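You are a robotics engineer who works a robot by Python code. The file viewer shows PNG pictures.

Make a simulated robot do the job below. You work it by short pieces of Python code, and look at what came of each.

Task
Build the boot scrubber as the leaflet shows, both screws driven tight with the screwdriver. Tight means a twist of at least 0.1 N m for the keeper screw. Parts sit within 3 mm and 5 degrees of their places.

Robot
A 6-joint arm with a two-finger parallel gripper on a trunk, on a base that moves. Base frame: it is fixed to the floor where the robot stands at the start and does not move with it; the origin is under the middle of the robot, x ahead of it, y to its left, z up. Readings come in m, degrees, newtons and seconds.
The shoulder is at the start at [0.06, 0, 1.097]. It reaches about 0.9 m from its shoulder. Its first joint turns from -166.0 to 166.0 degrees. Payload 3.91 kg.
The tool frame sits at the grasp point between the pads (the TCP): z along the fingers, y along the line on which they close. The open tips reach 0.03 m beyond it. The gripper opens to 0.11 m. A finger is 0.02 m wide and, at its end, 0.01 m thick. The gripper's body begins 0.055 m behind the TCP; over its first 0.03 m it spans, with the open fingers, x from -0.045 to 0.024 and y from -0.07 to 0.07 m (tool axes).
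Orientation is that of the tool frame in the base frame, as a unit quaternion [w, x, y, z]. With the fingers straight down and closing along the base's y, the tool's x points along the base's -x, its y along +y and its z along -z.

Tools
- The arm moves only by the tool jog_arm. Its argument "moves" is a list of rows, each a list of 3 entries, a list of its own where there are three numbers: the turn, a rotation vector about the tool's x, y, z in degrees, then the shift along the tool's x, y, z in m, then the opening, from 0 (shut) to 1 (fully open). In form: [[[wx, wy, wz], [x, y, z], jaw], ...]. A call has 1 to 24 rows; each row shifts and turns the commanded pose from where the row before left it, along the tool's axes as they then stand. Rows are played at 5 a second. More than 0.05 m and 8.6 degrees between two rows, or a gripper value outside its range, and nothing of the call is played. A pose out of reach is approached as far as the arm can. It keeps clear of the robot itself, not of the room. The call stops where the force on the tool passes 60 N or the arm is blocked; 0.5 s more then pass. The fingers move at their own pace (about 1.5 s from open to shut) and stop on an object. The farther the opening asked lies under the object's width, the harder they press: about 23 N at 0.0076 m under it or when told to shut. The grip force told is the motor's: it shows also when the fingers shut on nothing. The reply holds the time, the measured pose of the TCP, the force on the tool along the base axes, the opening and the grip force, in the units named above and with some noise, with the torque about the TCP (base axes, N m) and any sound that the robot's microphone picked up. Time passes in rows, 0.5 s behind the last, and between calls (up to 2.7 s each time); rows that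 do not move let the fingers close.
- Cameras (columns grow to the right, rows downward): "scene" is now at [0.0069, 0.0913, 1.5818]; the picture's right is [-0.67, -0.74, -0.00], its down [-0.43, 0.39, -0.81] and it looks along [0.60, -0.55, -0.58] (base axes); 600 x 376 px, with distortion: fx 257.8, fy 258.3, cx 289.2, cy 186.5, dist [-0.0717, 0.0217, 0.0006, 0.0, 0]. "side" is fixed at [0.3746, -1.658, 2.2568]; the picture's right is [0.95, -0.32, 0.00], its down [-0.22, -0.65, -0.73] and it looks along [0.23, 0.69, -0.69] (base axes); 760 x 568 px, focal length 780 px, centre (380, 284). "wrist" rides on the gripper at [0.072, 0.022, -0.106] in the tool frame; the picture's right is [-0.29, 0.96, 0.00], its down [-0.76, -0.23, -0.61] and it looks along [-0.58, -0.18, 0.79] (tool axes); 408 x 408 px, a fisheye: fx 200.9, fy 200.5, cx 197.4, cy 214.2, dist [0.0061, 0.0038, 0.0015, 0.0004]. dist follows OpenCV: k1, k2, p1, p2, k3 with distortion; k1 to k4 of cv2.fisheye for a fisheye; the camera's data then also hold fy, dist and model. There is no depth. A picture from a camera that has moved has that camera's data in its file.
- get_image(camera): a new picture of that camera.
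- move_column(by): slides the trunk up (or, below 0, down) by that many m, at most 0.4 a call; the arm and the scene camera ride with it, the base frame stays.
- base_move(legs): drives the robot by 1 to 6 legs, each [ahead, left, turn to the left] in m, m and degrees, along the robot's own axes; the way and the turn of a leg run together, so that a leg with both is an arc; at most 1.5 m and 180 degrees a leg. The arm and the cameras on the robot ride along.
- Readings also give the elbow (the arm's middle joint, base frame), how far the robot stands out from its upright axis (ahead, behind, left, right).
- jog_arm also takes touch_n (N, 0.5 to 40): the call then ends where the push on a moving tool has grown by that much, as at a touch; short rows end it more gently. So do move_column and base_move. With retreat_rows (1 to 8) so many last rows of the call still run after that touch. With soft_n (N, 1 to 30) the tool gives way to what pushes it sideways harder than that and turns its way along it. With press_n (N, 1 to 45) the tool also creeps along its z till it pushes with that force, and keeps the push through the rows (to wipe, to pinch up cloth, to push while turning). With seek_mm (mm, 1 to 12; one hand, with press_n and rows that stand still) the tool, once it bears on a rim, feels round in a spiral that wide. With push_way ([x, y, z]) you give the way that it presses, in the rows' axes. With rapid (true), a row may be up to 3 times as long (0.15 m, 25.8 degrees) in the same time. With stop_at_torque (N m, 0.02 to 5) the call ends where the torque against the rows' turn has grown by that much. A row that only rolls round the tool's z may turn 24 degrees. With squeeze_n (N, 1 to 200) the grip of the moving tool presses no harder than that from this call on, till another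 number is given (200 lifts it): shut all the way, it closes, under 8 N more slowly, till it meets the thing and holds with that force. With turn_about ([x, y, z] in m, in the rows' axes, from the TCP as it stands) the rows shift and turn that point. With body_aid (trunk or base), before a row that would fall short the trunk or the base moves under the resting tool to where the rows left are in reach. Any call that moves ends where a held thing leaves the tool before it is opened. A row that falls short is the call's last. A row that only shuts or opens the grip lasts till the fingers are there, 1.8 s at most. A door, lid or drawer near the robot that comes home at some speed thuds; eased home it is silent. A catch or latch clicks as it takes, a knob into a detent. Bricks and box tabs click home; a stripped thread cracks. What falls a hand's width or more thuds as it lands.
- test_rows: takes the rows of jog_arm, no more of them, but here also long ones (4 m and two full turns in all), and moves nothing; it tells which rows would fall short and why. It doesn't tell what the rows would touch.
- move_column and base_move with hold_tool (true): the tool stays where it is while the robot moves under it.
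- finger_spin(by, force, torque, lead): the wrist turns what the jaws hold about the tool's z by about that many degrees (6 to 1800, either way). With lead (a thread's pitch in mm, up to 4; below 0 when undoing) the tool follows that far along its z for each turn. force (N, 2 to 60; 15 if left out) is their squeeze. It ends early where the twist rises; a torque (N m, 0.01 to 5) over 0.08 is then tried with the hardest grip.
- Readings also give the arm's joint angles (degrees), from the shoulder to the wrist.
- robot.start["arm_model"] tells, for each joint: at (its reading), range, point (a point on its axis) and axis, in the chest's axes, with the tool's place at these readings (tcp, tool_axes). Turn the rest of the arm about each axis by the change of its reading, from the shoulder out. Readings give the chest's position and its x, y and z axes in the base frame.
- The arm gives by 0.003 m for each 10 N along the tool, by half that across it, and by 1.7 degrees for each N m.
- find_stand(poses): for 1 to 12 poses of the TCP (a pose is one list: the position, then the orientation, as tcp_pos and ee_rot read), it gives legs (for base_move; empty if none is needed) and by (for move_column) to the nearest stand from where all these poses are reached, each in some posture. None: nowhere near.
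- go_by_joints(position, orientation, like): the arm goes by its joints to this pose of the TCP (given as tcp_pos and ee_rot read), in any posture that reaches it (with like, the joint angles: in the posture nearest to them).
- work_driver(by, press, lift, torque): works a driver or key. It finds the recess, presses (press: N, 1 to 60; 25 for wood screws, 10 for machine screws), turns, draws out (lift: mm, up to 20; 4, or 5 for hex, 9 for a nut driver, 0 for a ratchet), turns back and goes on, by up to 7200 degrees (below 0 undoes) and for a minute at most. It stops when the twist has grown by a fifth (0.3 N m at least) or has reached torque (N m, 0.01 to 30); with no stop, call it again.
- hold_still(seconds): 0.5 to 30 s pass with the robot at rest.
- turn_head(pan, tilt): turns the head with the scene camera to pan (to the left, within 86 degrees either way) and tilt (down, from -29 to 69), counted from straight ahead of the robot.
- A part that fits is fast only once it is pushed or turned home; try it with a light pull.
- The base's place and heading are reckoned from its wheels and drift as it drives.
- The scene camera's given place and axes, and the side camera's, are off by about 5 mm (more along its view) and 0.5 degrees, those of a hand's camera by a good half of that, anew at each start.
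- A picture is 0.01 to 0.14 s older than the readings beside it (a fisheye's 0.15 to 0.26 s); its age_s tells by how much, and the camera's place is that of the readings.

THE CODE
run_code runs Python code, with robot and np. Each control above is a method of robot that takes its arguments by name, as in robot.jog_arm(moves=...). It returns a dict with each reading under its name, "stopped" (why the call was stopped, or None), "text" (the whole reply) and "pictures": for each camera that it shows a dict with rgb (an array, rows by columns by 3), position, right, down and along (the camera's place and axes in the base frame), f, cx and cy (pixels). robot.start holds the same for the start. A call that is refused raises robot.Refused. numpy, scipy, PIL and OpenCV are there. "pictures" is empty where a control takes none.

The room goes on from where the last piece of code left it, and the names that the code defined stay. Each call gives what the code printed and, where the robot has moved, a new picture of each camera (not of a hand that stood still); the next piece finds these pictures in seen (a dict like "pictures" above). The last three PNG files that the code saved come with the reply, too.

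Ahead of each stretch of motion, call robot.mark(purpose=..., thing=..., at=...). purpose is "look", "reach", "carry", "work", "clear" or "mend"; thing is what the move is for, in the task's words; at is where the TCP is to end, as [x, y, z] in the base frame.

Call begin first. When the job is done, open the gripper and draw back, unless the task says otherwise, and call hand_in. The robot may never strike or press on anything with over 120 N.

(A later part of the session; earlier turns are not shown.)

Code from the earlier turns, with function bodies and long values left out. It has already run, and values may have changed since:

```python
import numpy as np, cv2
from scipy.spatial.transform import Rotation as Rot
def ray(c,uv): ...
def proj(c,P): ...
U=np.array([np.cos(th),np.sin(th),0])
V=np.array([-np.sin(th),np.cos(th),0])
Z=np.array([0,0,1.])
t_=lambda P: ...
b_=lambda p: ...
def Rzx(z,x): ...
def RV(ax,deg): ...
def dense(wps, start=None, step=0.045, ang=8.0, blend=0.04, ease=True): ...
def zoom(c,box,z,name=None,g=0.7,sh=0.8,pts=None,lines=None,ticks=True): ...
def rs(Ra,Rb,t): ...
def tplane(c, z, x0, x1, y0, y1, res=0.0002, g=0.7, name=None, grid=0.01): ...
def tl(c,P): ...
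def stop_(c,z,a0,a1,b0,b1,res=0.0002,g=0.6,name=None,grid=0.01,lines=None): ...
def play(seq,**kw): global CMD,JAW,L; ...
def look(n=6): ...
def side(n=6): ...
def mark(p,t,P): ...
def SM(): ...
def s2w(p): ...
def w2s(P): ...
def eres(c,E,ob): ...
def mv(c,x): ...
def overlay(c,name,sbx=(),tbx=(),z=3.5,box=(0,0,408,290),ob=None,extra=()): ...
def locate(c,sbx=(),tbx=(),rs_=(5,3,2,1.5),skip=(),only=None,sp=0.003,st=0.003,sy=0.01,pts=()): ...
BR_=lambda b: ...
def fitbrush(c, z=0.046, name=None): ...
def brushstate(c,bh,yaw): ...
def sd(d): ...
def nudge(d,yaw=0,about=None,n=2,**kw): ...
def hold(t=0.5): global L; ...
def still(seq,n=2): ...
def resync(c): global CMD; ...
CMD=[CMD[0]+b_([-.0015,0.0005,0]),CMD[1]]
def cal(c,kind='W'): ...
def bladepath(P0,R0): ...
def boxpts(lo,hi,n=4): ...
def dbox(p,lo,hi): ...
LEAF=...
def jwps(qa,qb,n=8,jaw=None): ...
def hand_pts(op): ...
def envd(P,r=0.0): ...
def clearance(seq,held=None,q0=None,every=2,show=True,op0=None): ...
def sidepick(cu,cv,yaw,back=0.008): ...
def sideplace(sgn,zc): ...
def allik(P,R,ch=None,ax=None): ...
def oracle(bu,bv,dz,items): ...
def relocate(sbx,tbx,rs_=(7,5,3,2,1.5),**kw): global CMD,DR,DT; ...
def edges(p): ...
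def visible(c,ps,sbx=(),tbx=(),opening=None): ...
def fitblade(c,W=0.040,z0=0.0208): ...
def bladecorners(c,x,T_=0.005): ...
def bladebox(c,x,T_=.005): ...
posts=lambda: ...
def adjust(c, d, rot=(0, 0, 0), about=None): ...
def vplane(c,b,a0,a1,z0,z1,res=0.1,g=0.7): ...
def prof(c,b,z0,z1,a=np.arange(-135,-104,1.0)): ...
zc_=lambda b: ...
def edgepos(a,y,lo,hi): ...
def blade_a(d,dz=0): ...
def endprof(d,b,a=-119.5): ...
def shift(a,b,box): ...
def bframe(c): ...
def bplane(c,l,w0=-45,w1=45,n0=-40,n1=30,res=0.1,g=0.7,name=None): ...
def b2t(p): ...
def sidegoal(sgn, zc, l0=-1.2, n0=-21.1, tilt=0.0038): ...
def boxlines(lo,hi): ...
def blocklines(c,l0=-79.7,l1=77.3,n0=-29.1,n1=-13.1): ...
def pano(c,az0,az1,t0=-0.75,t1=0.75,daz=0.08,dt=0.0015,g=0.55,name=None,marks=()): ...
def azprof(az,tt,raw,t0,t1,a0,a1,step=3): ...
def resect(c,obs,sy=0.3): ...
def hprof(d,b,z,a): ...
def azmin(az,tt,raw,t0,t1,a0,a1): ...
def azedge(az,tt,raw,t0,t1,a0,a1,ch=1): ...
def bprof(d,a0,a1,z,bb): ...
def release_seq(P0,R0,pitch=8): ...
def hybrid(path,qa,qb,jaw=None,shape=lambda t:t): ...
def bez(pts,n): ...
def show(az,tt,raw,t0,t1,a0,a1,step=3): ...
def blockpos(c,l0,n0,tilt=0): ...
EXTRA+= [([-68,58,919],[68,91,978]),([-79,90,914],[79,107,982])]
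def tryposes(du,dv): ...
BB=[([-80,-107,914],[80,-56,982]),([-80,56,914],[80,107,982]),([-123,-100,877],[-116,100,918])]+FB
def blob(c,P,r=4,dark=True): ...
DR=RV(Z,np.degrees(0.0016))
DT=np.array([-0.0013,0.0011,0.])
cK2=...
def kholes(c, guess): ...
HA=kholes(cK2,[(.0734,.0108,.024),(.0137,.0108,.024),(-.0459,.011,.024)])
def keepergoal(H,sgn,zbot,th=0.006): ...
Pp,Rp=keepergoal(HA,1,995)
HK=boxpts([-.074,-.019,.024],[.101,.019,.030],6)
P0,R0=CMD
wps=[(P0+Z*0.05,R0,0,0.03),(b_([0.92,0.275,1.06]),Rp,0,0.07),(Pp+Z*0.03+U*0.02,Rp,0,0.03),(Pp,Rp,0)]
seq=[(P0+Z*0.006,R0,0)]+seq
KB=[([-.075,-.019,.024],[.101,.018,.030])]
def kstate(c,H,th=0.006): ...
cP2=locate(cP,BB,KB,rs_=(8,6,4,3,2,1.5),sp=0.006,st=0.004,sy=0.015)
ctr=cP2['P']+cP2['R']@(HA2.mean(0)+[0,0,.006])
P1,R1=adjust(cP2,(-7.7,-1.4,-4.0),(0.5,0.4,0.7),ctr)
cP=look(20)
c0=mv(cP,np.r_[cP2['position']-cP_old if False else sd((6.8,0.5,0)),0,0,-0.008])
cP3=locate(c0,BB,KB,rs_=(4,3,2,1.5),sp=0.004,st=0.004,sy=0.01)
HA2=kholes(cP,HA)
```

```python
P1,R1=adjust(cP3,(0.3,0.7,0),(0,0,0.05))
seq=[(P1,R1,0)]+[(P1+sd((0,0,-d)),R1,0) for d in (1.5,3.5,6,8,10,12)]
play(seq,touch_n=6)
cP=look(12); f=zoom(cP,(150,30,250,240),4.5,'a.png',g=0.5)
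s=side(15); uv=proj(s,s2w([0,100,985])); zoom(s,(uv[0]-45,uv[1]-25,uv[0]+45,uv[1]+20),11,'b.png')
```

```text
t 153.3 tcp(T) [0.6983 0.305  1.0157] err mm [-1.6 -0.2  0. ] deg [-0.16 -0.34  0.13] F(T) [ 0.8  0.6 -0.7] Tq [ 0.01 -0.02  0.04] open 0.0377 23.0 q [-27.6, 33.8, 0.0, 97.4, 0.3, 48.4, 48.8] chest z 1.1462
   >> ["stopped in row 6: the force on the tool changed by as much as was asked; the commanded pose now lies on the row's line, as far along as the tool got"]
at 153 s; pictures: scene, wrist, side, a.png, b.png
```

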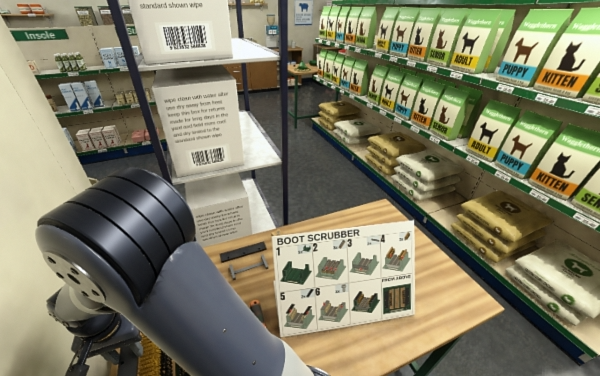

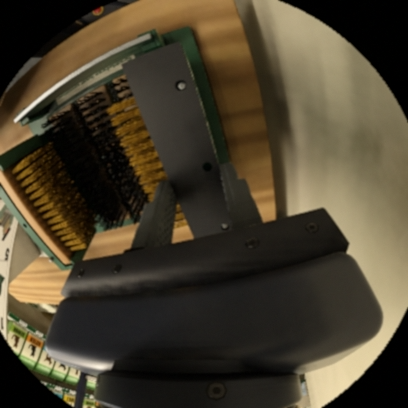

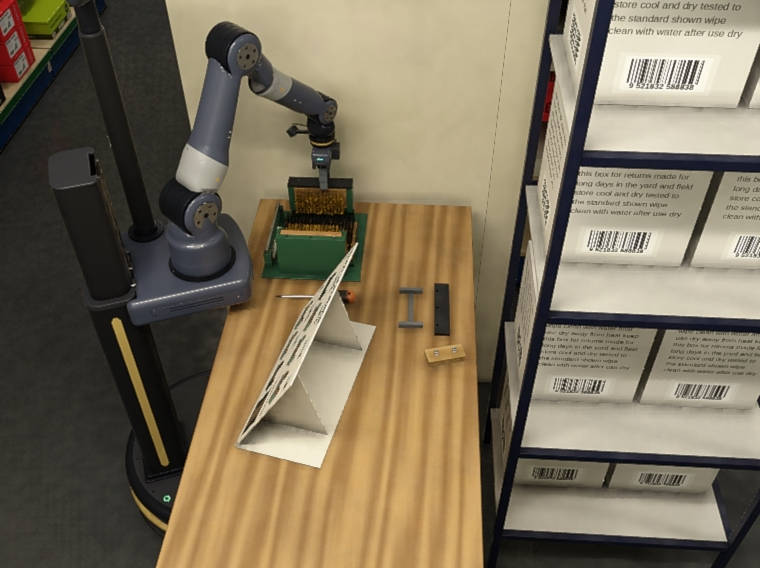

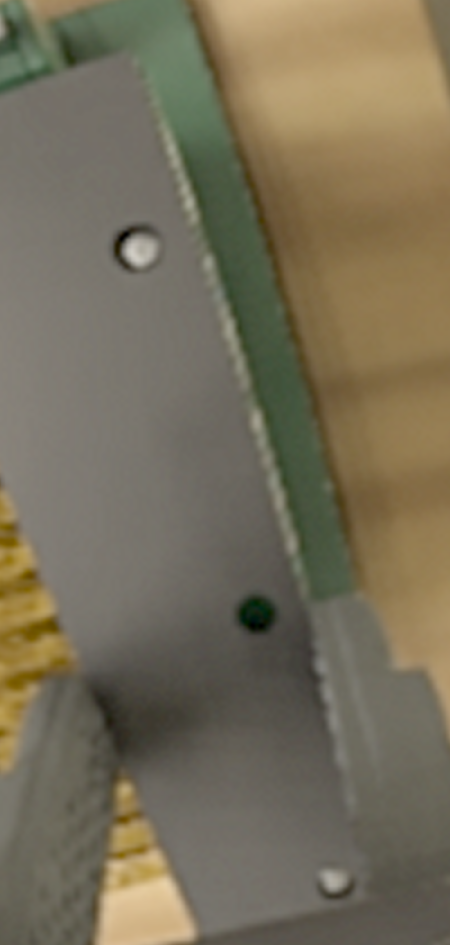

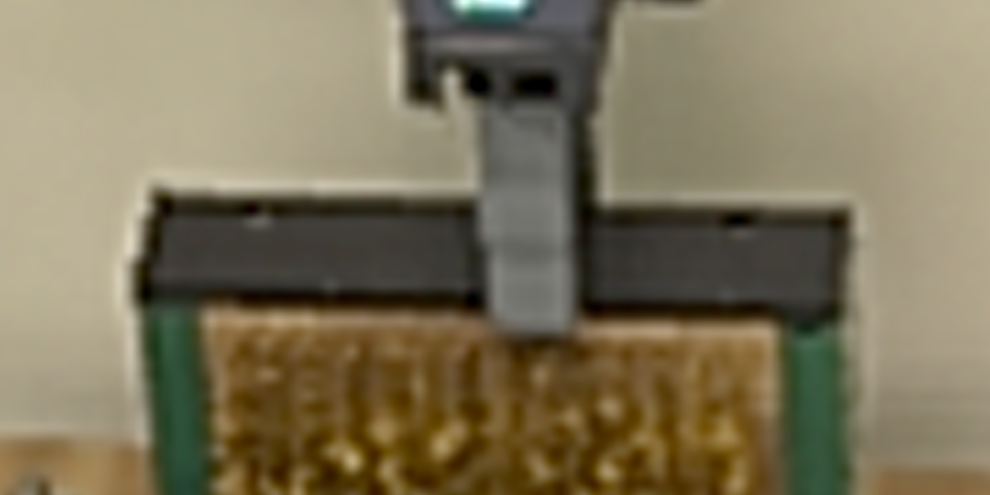

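```python
def setdrift(c_read,c_true):
    global DR,DT,CMD
    yaw=Rot.from_matrix(c_true['R']@c_read['R'].T).as_rotvec()[2]; R=RV(Z,np.degrees(yaw)); t=c_true['P']-R@c_read['P']; t[2]=0
    DR=R@DR; DT=R@DT+t; CMD=[R@CMD[0]+t,R@CMD[1]]; print('drift yaw',np.degrees(yaw).round(2))
cP4=locate(mv(cP,np.r_[sd((5.5,1,0)),0,0,-0.008]),BB,KB,rs_=(4,3,2,1.5),sp=0.004,st=0.004,sy=0.01)
kstate(cP4,HA)
setdrift(cP,cP4); resync(cP4)
EXTRA.append(([-87,86,982],[87,125,992]))
P0,R0=CMD
RkB=Rzx(-Z,V); PkB=b_([1.029,-0.0395,0.915])
mark('clear','keeper',P0+Z*0.025)
play([(P0,R0,0.48),(P0+Z*0.004,R0,0.5),(P0+Z*0.025,R0,0.5)])
wps=[(P0+Z*0.045+U*0.03,R0,0.5,0.03),(b_([0.92,0.15,1.06]),rs(R0,RkB,.6),0.5,0.1),(PkB+Z*0.06,RkB,0.5,0.04),(PkB,RkB,0.5)]
seq=still(dense(wps),2)
clearance(seq,every=2)
c=look(8); f=zoom(c,(130,30,270,250),4.5,'a.png',g=0.5)
s=side(15); uv=proj(s,s2w([0,100,985])); zoom(s,(uv[0]-45,uv[1]-25,uv[0]+45,uv[1]+20),11,'b.png')
```

```text
tool shift mm [ 1.06 -0.73  1.68] rot [-0.31 -0.32  0.08] n 67 med px 0.13
holes (bottom) in scrubber frame [[-60.55, 116.81, 985.85], [-0.85, 117.15, 986.04], [58.85, 117.63, 986.23]]
drift yaw -0.38
t 154.8 tcp(T) [0.7027 0.3034 1.0413] err mm [-3.4 -3.5  0.2] deg [0.23 0.23 0.1 ] F(T) [-0.1  0.1 -0.4] Tq [-0.01 -0.01  0.02] open 0.0546 0.0 q [-27.7, 30.7, 0.0, 96.7, 0.2, 52.4, 49.0] chest z 1.1462
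0 [0.727 0.307 1.054] [-26.  32.  92.  -0.  56.  47.] e0 {'scr': 33}
2 [0.784 0.266 1.061] [-17.  33.  89.  -0.  58.  52.] e0 {'scr': 38}
4 [0.838 0.22  1.06 ] [-8. 35. 85. -0. 60. 59.] e0 {}
6 [0.889 0.172 1.057] [-0. 39. 79. -0. 62. 67.] e0 {}
8 [0.938 0.113 1.041] [ 8. 44. 73.  0. 63. 74.] e0 {}
10 [0.982 0.042 1.011] [16. 51. 66.  0. 63. 80.] e0 {}
12 [ 1.023 -0.029  0.976] [24. 60. 56.  0. 64. 86.] e0 {}
14 [ 1.029 -0.04   0.915] [24. 67. 54.  0. 59. 87.] e0 {'tab': 32}
16 [ 1.029 -0.04   0.915] [24. 67. 54.  0. 59. 87.] e0 {'tab': 32}
worst {'scr': 33, 'tab': 32, 'wall': 69, 'leaf': 86, 'chest': 184}
at 155 s; pictures: scene, wrist, side, a.png, b.png
```

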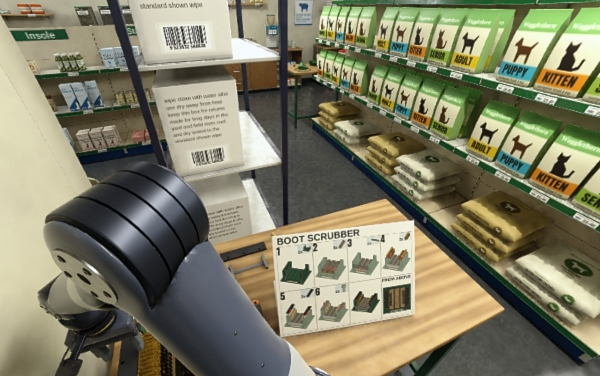

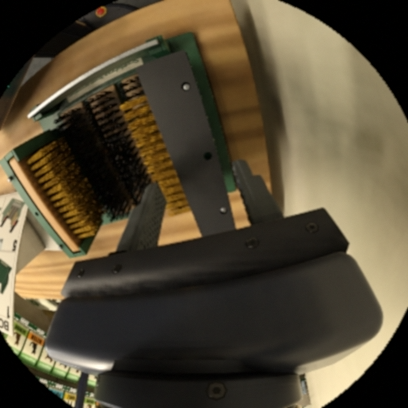

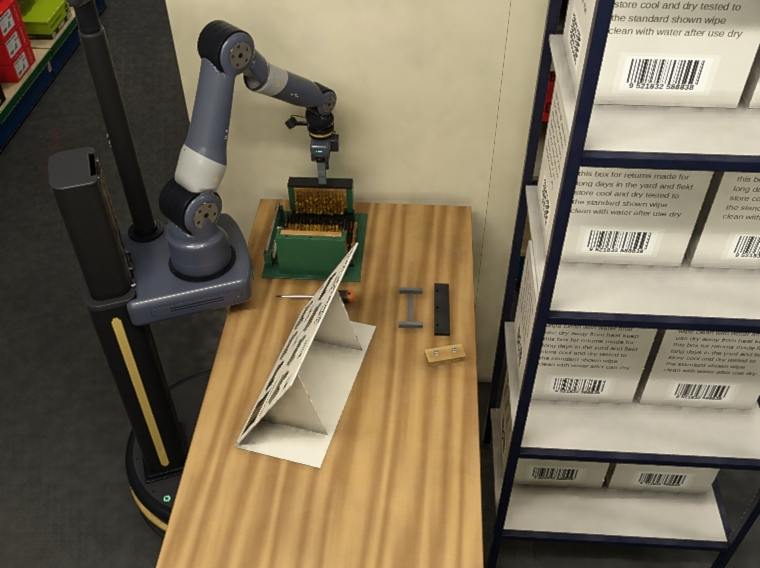

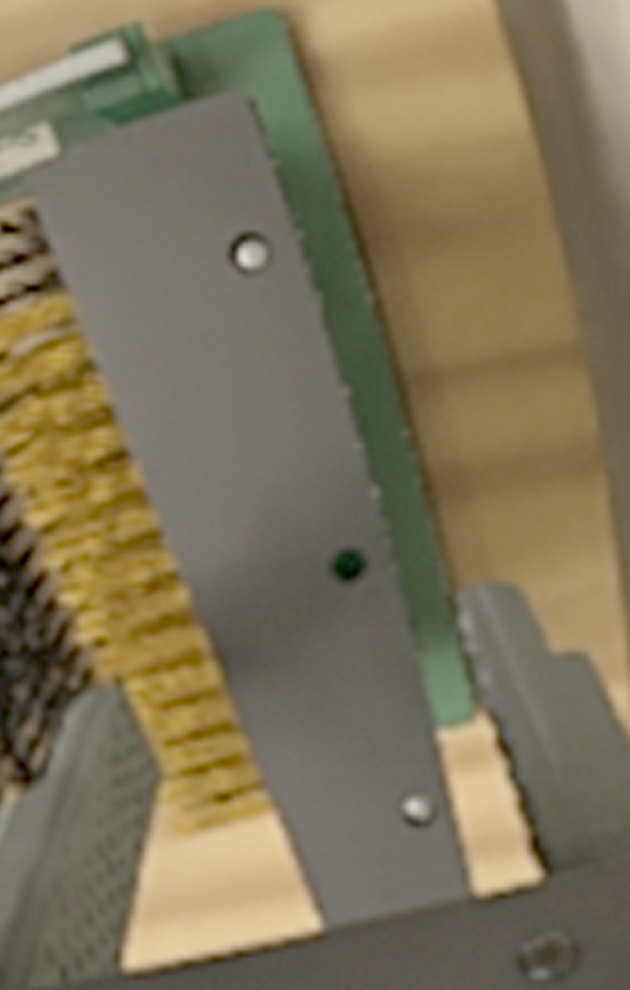

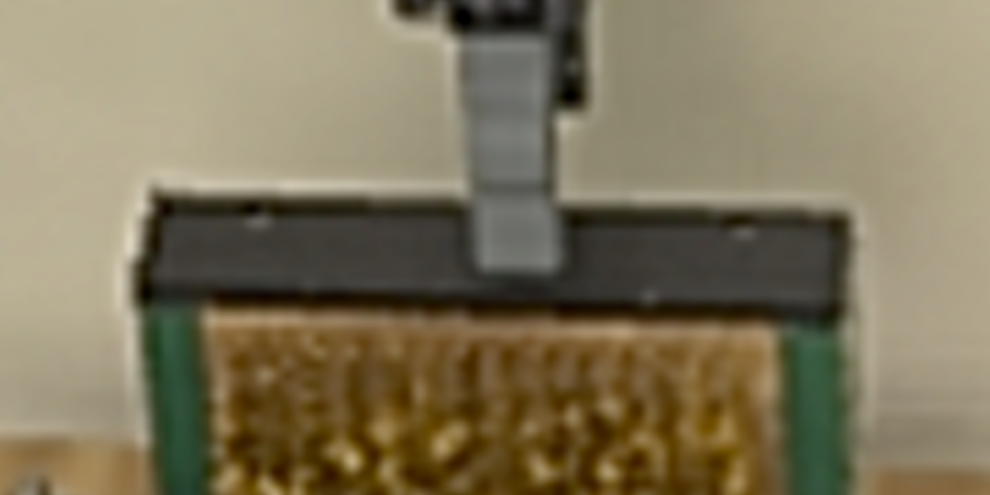

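```python
mark('reach','keeper',b_([1.029,-0.0395,0.884]))
play(seq)
cK=look(16); zoom(cK,(0,0,408,408),2.5,'w.png')
f=tplane(cK,cK['P'][2]-0.858,-0.07,0.11,-0.04,0.04,res=0.00018,name='a.png')
```

```text
t 158.9 tcp(T) [ 1.026  -0.0416  0.9111] err mm [-3.  -2.1 -3.9] deg [0.32 0.06 0.16] F(T) [ 0.1  0.7 -0.4] Tq [0.01 0.   0.  ] open 0.0546 0.0 q [24.8, 66.6, 0.0, 55.0, 0.4, 58.5, 86.3] chest z 1.1465
   mean F(T) [-0.31 -0.27  0.01]
at 159 s; pictures: scene, wrist, side, w.png, a.png
```

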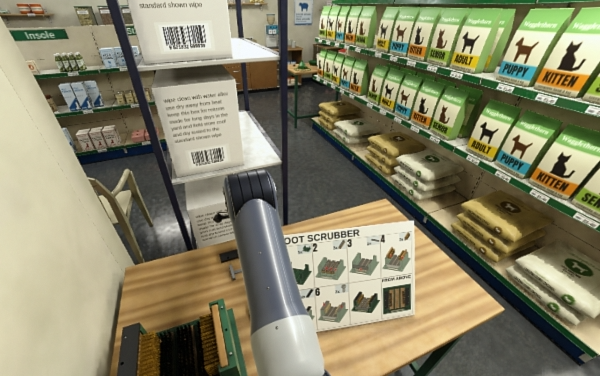

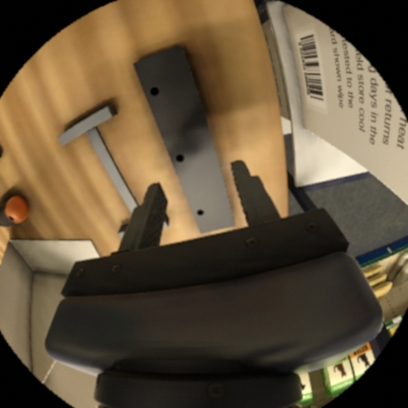

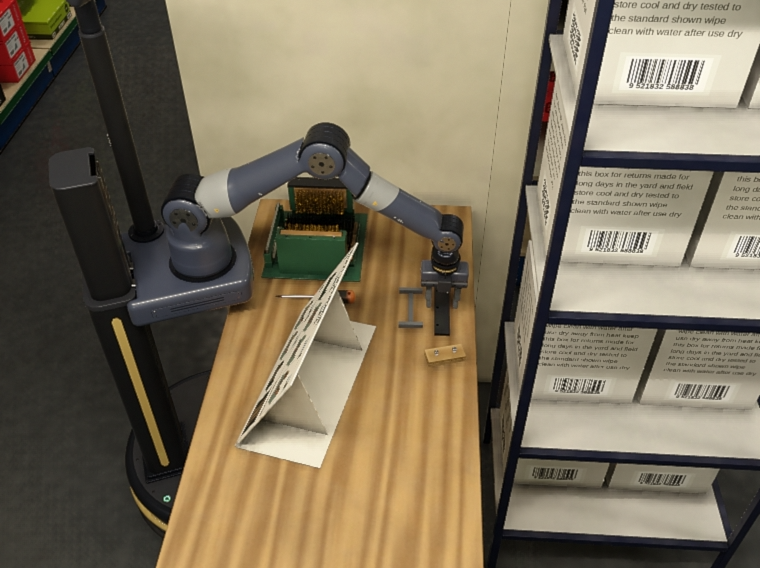

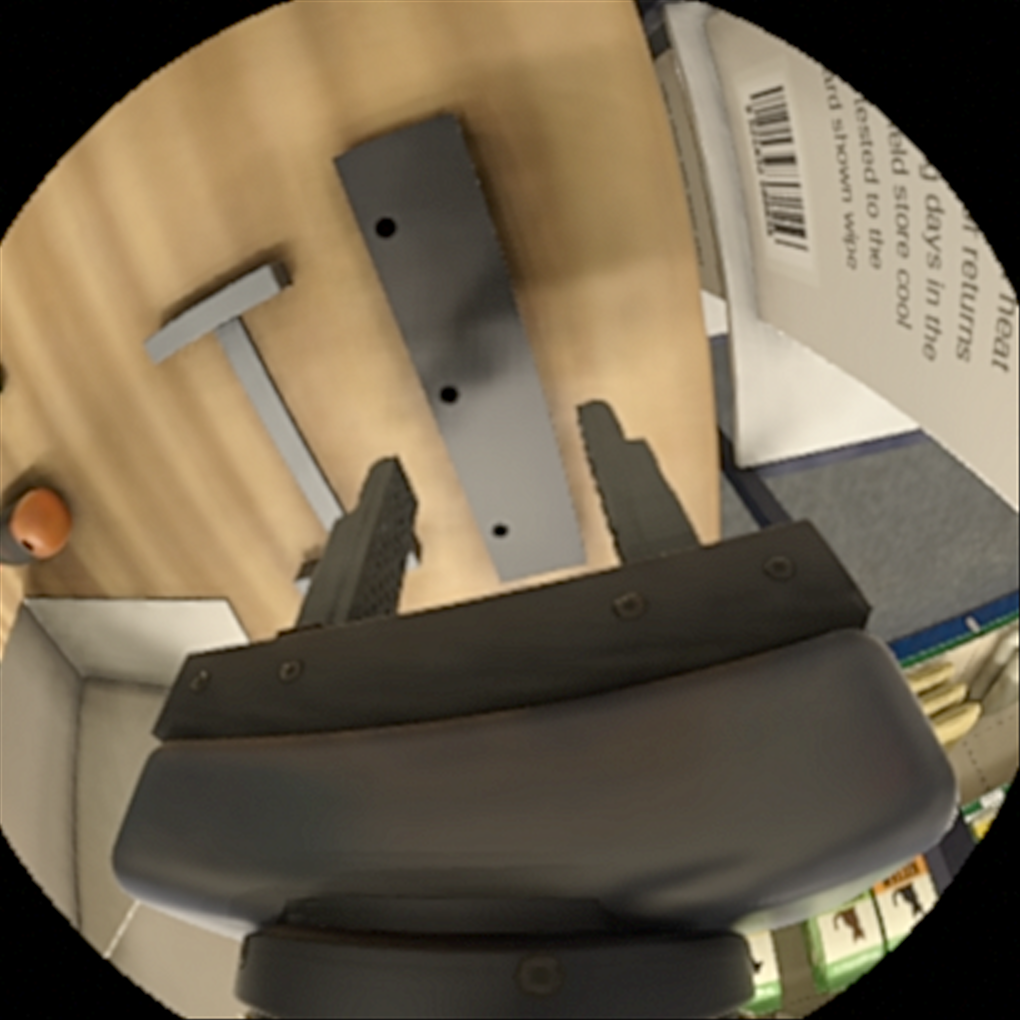

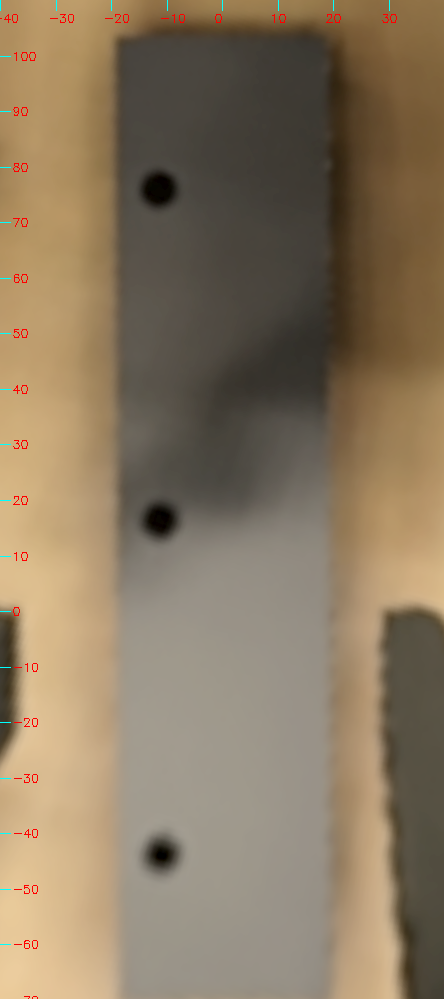

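```python
zt=cK['P'][2]-0.858
HB0=kholes(cK,[(.076,-.0115,zt),(.0165,-.0113,zt),(-.0437,-.011,zt)])
resync(cK)
dz=HB0[0,2]-0.0245
R1=CMD[1]@RV([0,0,1],-0.2)
P1=CMD[0]+CMD[1]@np.array([0.001,0.0002,0])-Z*dz
print(dz)
ok=play([(CMD[0]-Z*0.013,R1,0.47),(P1+Z*0.005,R1,0.45),(P1,R1,0.45)],touch_n=4)
if ok:
    play([(CMD[0],CMD[1],0.0)]*3)
    cK2=look(16); f=tplane(cK2,0.024,-0.06,0.11,-0.04,0.04,res=0.00017,name='a.png')
    HB1=kholes(cK2,[(.075,-.011,.024),(.0155,-.011,.024),(-.0445,-.011,.024)])
```

```text
[[ 76.03 -11.32  50.62]
 [ 17.1  -11.08  50.62]
 [-43.36 -10.85  50.62]]
0.026122188263070438
t 160.5 tcp(T) [ 1.0257 -0.0399  0.8849] err mm [-2.4  2.3  1.9] deg [-0.1  0.  -0.1] F(T) [-0.2 -0.8 -0.4] Tq [-0.05  0.04 -0.02] open 0.0499 0.1 q [24.7, 69.4, 0.0, 54.5, 0.3, 56.4, 86.4] chest z 1.1465
t 161.4 tcp(T) [ 1.0257 -0.0399  0.8849] err mm [-2.4  2.3  1.9] deg [-0.13  0.16 -0.1 ] F(T) [ 0.6 -0.9  2.6] Tq [0.03 0.   0.01] open 0.0378 23.0 q [24.6, 69.5, 0.0, 54.4, 0.3, 56.6, 86.5] chest z 1.1466
   mean F(T) [ 0.14 -0.36  0.93]
[[ 74.13 -11.67  25.69]
 [ 14.75 -11.8   25.69]
 [-45.27 -11.84  25.69]]
at 161 s; pictures: scene, wrist, side, a.png
```

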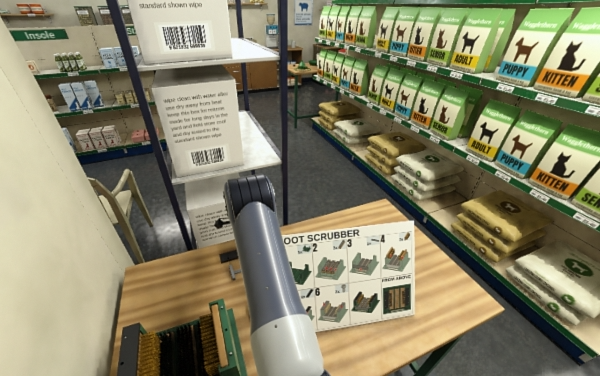

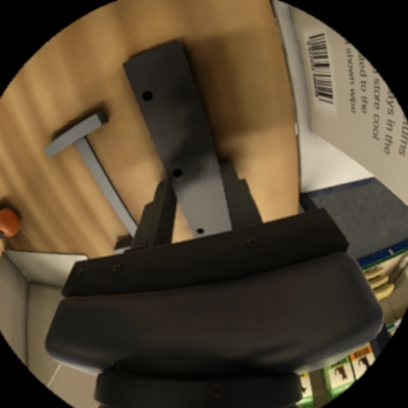

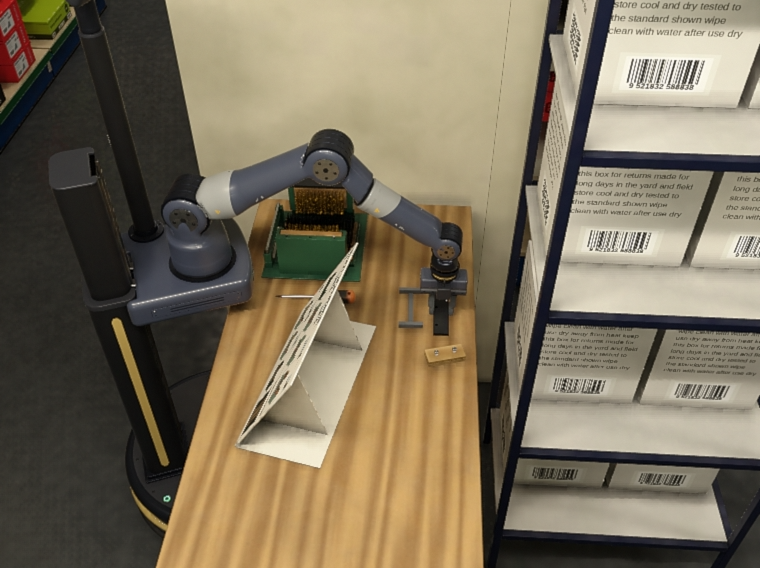

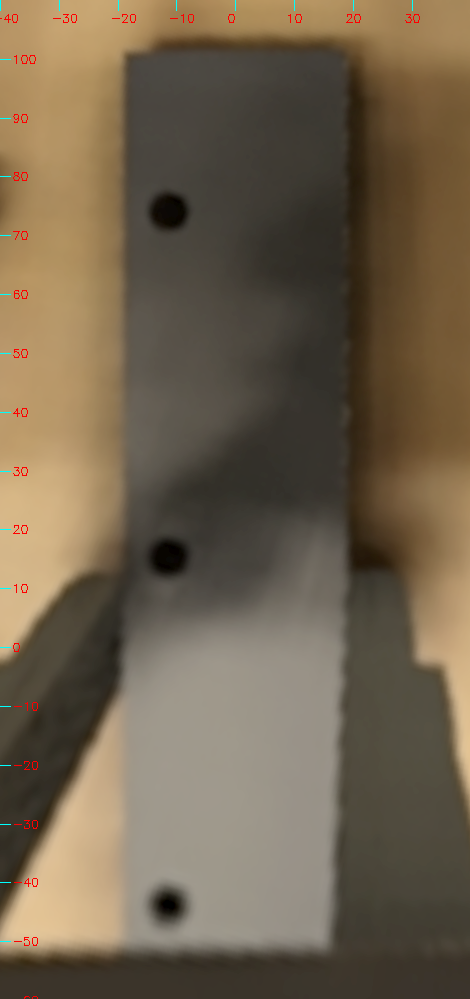

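```python
Pp,Rp=keepergoal(HB1,-1,996,th=0.008); print(t_(Pp))
HK=boxpts([-.073,-.019,.0257],[.102,.019,.034],6)
resync(cK2); P0,R0=CMD
wps=[(P0+Z*0.05,R0,0,0.03),(b_([0.96,0.06,1.045]),rs(R0,Rp,.55),0,0.07),(b_([0.83,0.095,1.065]),Rp,0,0.06),(Pp+Z*0.025+U*0.015,Rp,0,0.025),(Pp,Rp,0)]
seq=still(dense(wps,step=0.04),2); seq=[(P0+Z*0.006,R0,0)]+seq
clearance(seq,HK,op0=.038,every=2)
```

```text
[0.7068 0.0959 1.0297]
0 [ 1.028 -0.042  0.889] [25. 69. 54.  0. 57. 86.] e0 {'tab': 5, 'h_tab': 1}
2 [ 1.024 -0.035  0.938] [24. 64. 56.  0. 61. 84.] e0 {}
4 [ 1.003 -0.004  0.975] [21. 57. 62.  0. 61. 72.] e0 {}
6 [0.98  0.028 1.01 ] [18. 51. 67.  0. 62. 59.] e0 {}
8 [0.949 0.055 1.037] [15. 45. 73.  0. 62. 47.] e0 {}
10 [0.907 0.074 1.053] [12. 38. 81.  0. 60. 34.] e0 {}
12 [0.856 0.087 1.06 ] [ 9. 32. 91.  0. 57. 21.] e0 {}
14 [0.791 0.095 1.061] [  5.  24. 103.   0.  53.  16.] e0 {}
16 [0.716 0.096 1.045] [  1.  17. 117.   0.  46.  20.] e0 {'scr': 32, 'h_scr': 28}
18 [0.707 0.096 1.03 ] [  1.  18. 119.   0.  43.  21.] e0 {'scr': 17, 'h_scr': 13}
19 [0.707 0.096 1.03 ] [  1.  18. 119.   0.  43.  21.] e0 {'scr': 17, 'h_scr': 13}
worst {'scr': 17, 'tab': 5, 'wall': 279, 'leaf': 74, 'chest': 121, 'h_scr': 13, 'h_tab': 1, 'h_wall': 314, 'h_leaf': 144, 'h_chest': 74}
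at 161 s; pictures: none, as the robot has not moved
```

```python
mark('carry','keeper',keepergoal(HB1,-1,982,th=0.008)[0])
play(seq)
cP=look(16); zoom(cP,(0,0,408,408),2.5,'w.png')
HB2=kholes(cP,HB1)
KB=[([-.074,-.019,.0257],[.102,.019,.034])]
BB2=BB+[([-87,86,982],[87,125,991])]
cP2=locate(cP,BB2,KB,rs_=(8,6,4,3,2,1.5),sp=0.006,st=0.004,sy=0.01)
W=kstate(cP2,HB2,0.008)
overlay(cP2,'a.png',BB2,KB,z=3.5,box=(60,0,408,270))
f=stop_(cP2,0.982,-0.10,0.04,-0.145,-0.075,0.00012,name='b.png')
```

```text
t 166.2 tcp(T) [0.7062 0.0969 1.0298] err mm [-0.6  1.   0.1] deg [-0.07 -0.25  0.05] F(T) [ 0.  -0.3 -0.6] Tq [ 0.01 -0.02  0.03] open 0.0378 23.1 q [0.4, 18.1, 0.0, 119.5, -0.1, 42.2, 21.2] chest z 1.146
   mean F(T) [ 0.15  0.14 -0.56]
[[ 74.21 -11.81  25.59]
 [ 13.02 -12.4   25.59]
 [-45.19 -11.87  25.59]]
tool shift mm [0.09 0.2  0.82] rot [-0.16 -0.05 -0.14] n 28 med px 0.09
holes (bottom) in scrubber frame [[-59.43, -114.81, 994.12], [1.76, -115.39, 994.19], [59.97, -114.84, 994.25]]
at 166 s; pictures: scene, wrist, side, w.png, a.png, b.png
```

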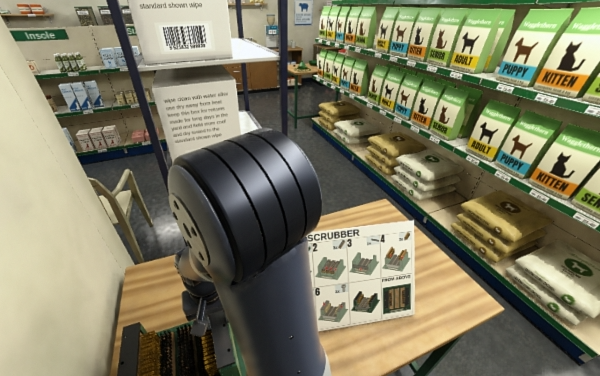

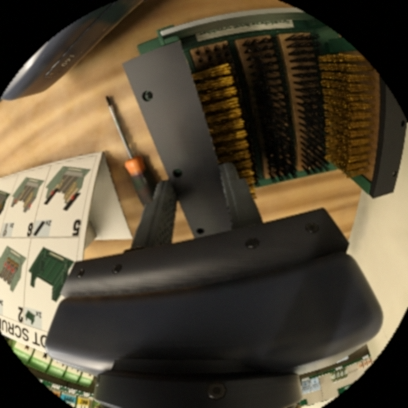

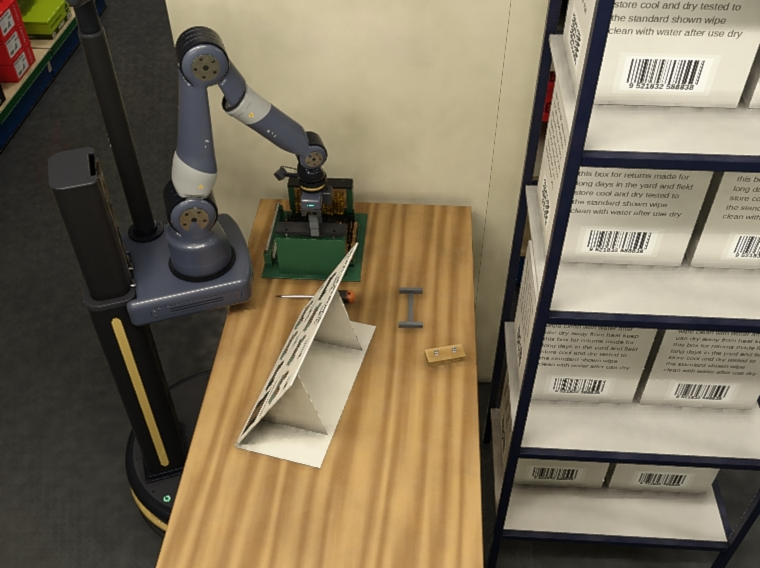

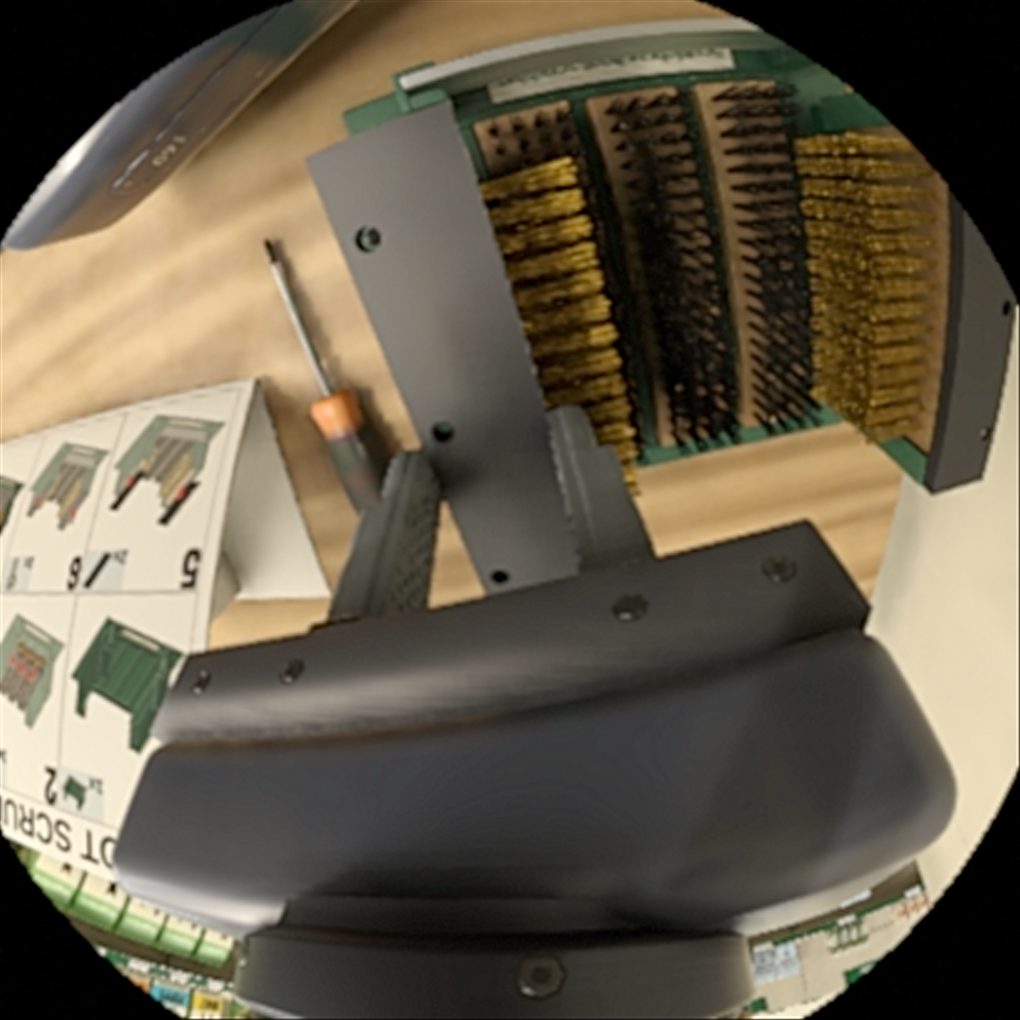

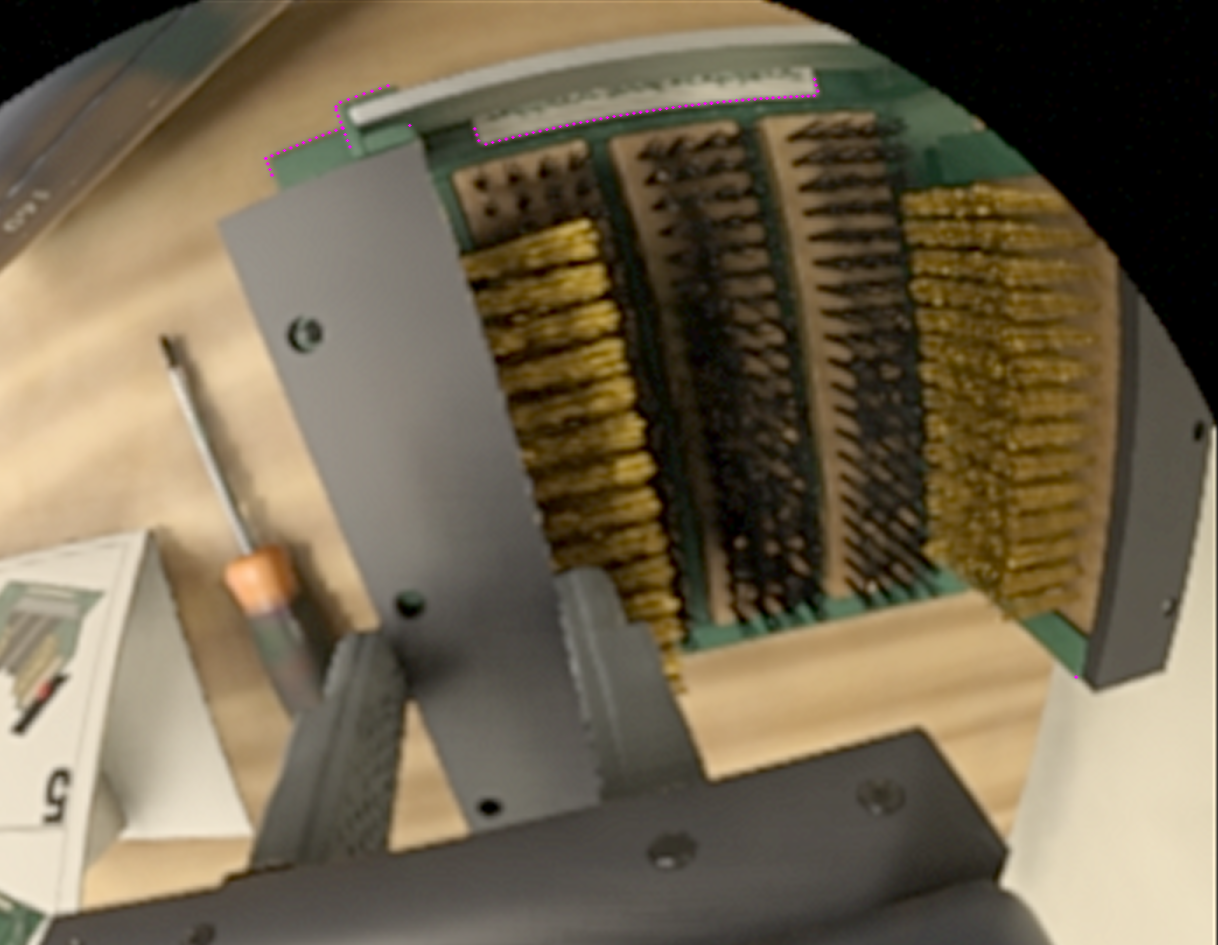

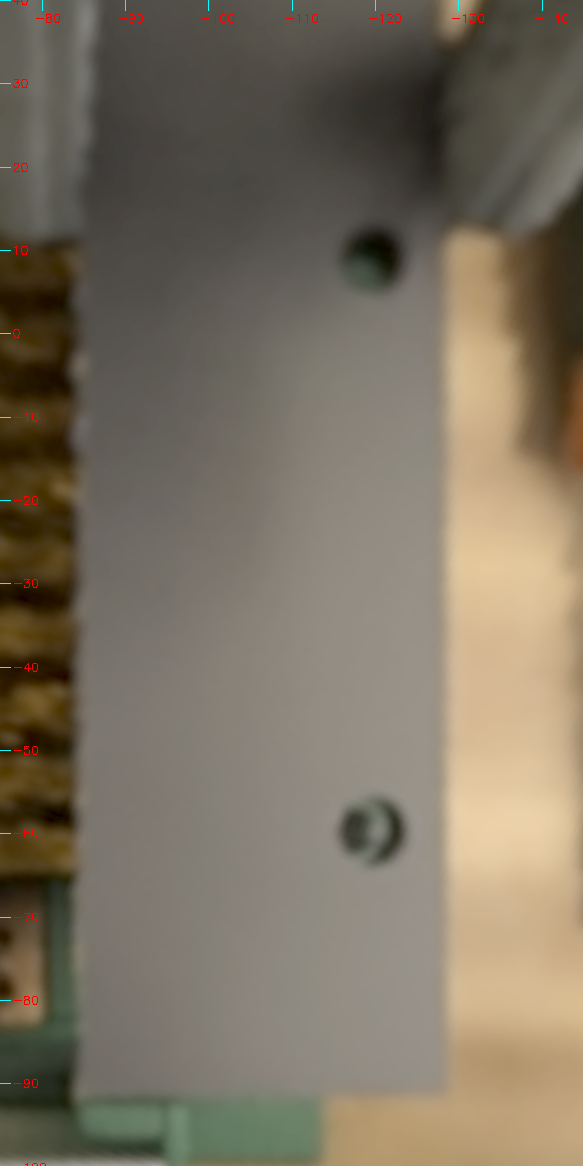

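```python
P1,R1=adjust(cP2,(-0.2,-1.6,-0.5))
seq=[(P1,R1,0)]+[(P1+sd((0,0,-d)),R1,0) for d in (1,2.5,4.5,7,9.5,12,14)]
play(seq,touch_n=6)
cP=look(12); f=zoom(cP,(120,30,240,250),4.5,'a.png',g=0.5)
s=side(15); uv=proj(s,s2w([0,-110,985])); zoom(s,(uv[0]-45,uv[1]-25,uv[0]+45,uv[1]+20),11,'b.png')
```

```text
t 168.5 tcp(T) [0.7031 0.0943 1.0175] err mm [-3.5 -0.   0. ] deg [-0.11 -0.02 -0.06] F(T) [ 0.1 -1.1  1.8] Tq [-0.09  0.18 -0.03] open 0.0378 22.9 q [0.5, 19.8, 0.0, 120.2, -0.2, 40.1, 21.3] chest z 1.146
   >> ["stopped in row 8: the force on the tool changed by as much as was asked; the commanded pose now lies on the row's line, as far along as the tool got"]
at 169 s; pictures: scene, wrist, side, a.png, b.png
```

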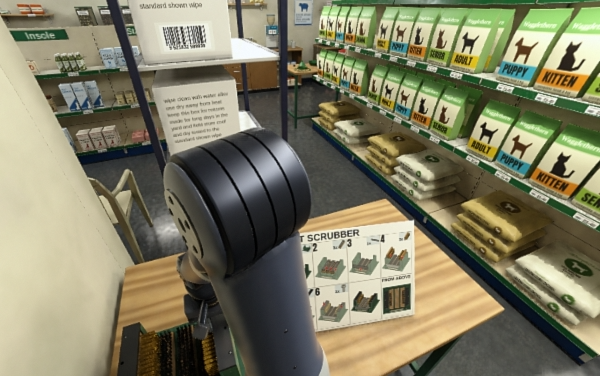

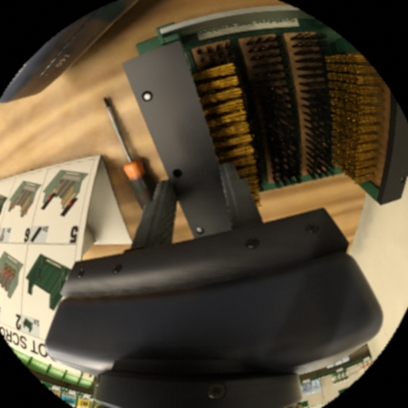

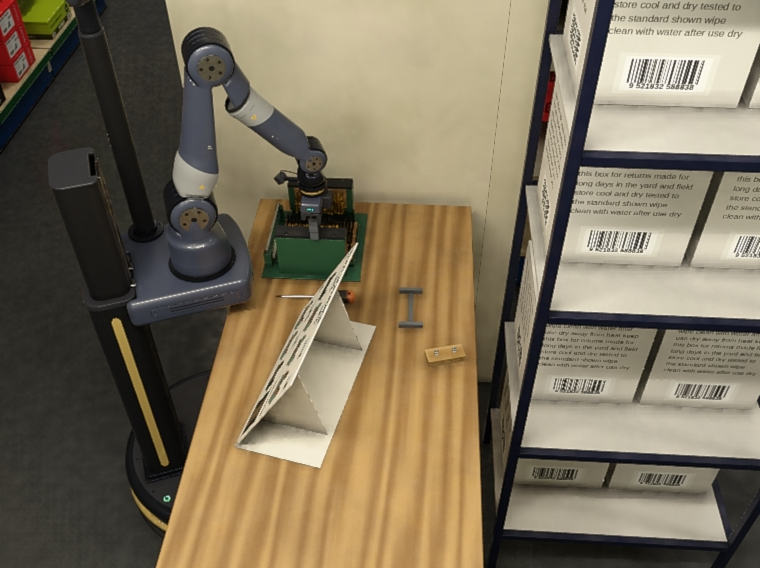

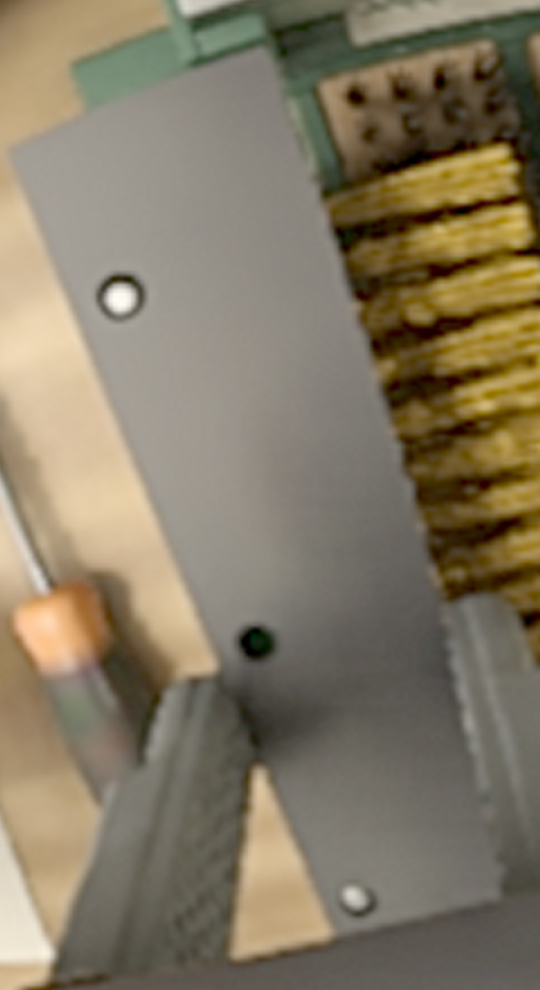

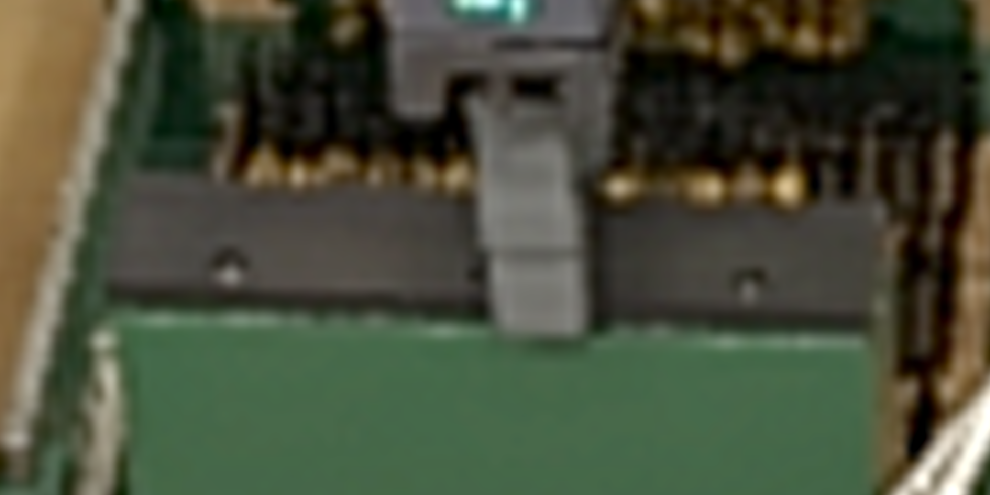

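```python
EXTRA.append(([-87,-125,982],[87,-86,992]))
P0,R0=CMD
mark('clear','keeper',P0+Z*0.025)
play([(P0,R0,0.47),(P0+Z*0.004,R0,0.48),(P0+Z*0.025,R0,0.48)])
Rs=Rzx(-Z,-U); Ps=b_([1.016,-0.192,0.935])
wps=[(P0+Z*0.04+U*0.04,R0,0.45,0.03),(b_([0.93,0.05,1.05]),Rs,0.35,0.1),(b_([1.016,-0.13,1.0]),Rs,0.25,0.08),(Ps+Z*0.02,Rs,0.22,0.02),(Ps,Rs,0.22)]
seq=still(dense(wps),2)
clearance(seq,every=2)
print(t_(LEAF).min(0),t_(LEAF).max(0),len(LEAF))
```

```text
t 170.2 tcp(T) [0.7036 0.0942 1.0436] err mm [-2.9 -0.1  1.1] deg [-0.23 -0.04 -0.06] F(T) [-0.6 -0.1 -0.1] Tq [-0.02  0.01  0.03] open 0.0527 0.1 q [0.6, 15.6, 0.0, 119.0, -0.2, 45.5, 21.2] chest z 1.146
0 [0.729 0.094 1.051] [  2.  17. 114.   0.  48.  19.] e0 {'scr': 29}
2 [0.813 0.078 1.055] [  9.  27. 100.   0.  53.  13.] e0 {}
4 [0.894 0.051 1.049] [14. 36. 85.  0. 58.  7.] e0 {}
6 [ 0.955 -0.007  1.034] [21. 45. 73.  0. 62. -0.] e0 {}
8 [ 0.993 -0.081  1.013] [29. 53. 63.  0. 65. -8.] e0 {}
10 [ 1.016 -0.156  0.981] [ 36.  61.  53.   0.  66. -14.] e0 {}
12 [ 1.016 -0.192  0.935] [ 39.  67.  50.   0.  63. -18.] e0 {}
14 [ 1.016 -0.192  0.935] [ 39.  67.  50.   0.  63. -18.] e0 {}
worst {'scr': 29, 'tab': 52, 'wall': 281, 'leaf': 69, 'chest': 141}
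[ 0.5912 -0.4957  0.8524] [ 0.8285 -0.0517  1.1163] 450
at 170 s; pictures: scene, wrist, side
```

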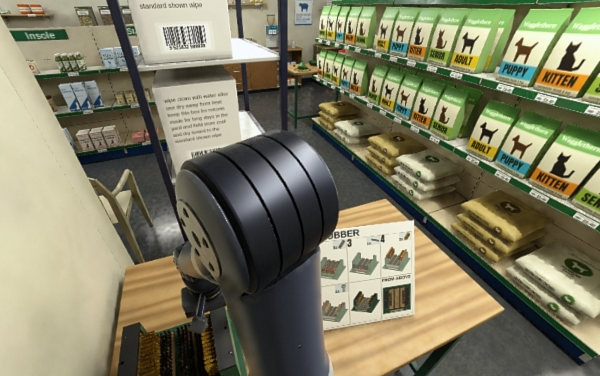

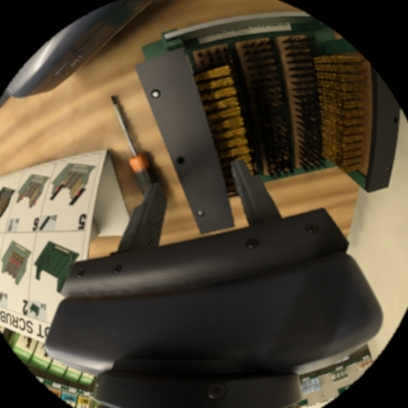

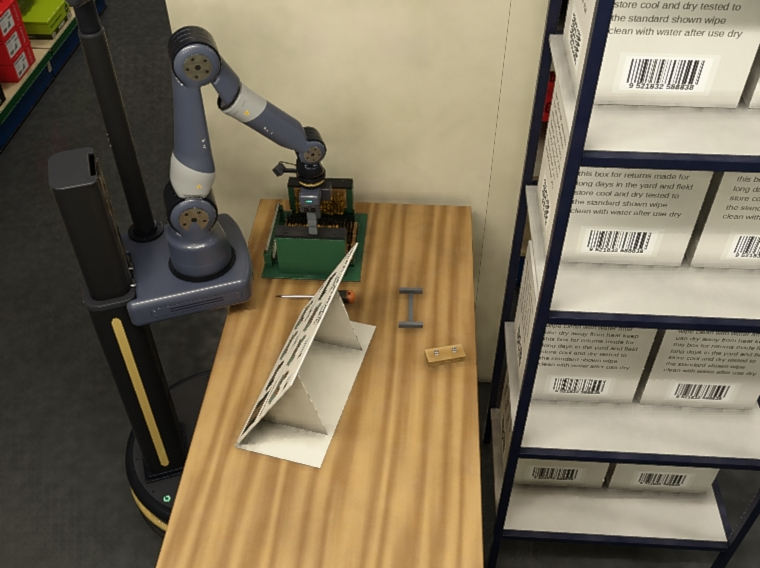

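```python
cD0=look(16)
mark('reach','screw',b_([1.016,-0.192,0.905]))
play(seq)
cS=look(20); zoom(cS,(0,0,408,408),2.5,'w.png')
uv=proj(cS,b_([1.03,-0.188,0.875])); f=zoom(cS,(uv[0]-50,uv[1]-55,uv[0]+50,uv[1]+45),10,'a.png',g=0.8)
sS=side(20); uv=proj(sS,b_([1.036,-0.186,0.875])); g=zoom(sS,(uv[0]-25,uv[1]-18,uv[0]+25,uv[1]+14),20,'b.png',g=0.9)
```

```text
t 174.1 tcp(T) [ 1.0145 -0.1913  0.9373] err mm [-1.5  0.7  2.3] deg [ 0.13 -0.09  0.19] F(T) [-0.5  0.1 -0.8] Tq [-0.03 -0.01  0.  ] open 0.0239 0.1 q [39.0, 65.9, 0.0, 51.3, 0.2, 62.8, -17.8] chest z 1.1451
   mean F(T) [ 0.08 -0.2  -0.1 ]
at 174 s; pictures: scene, wrist, side, w.png, a.png, b.png
```

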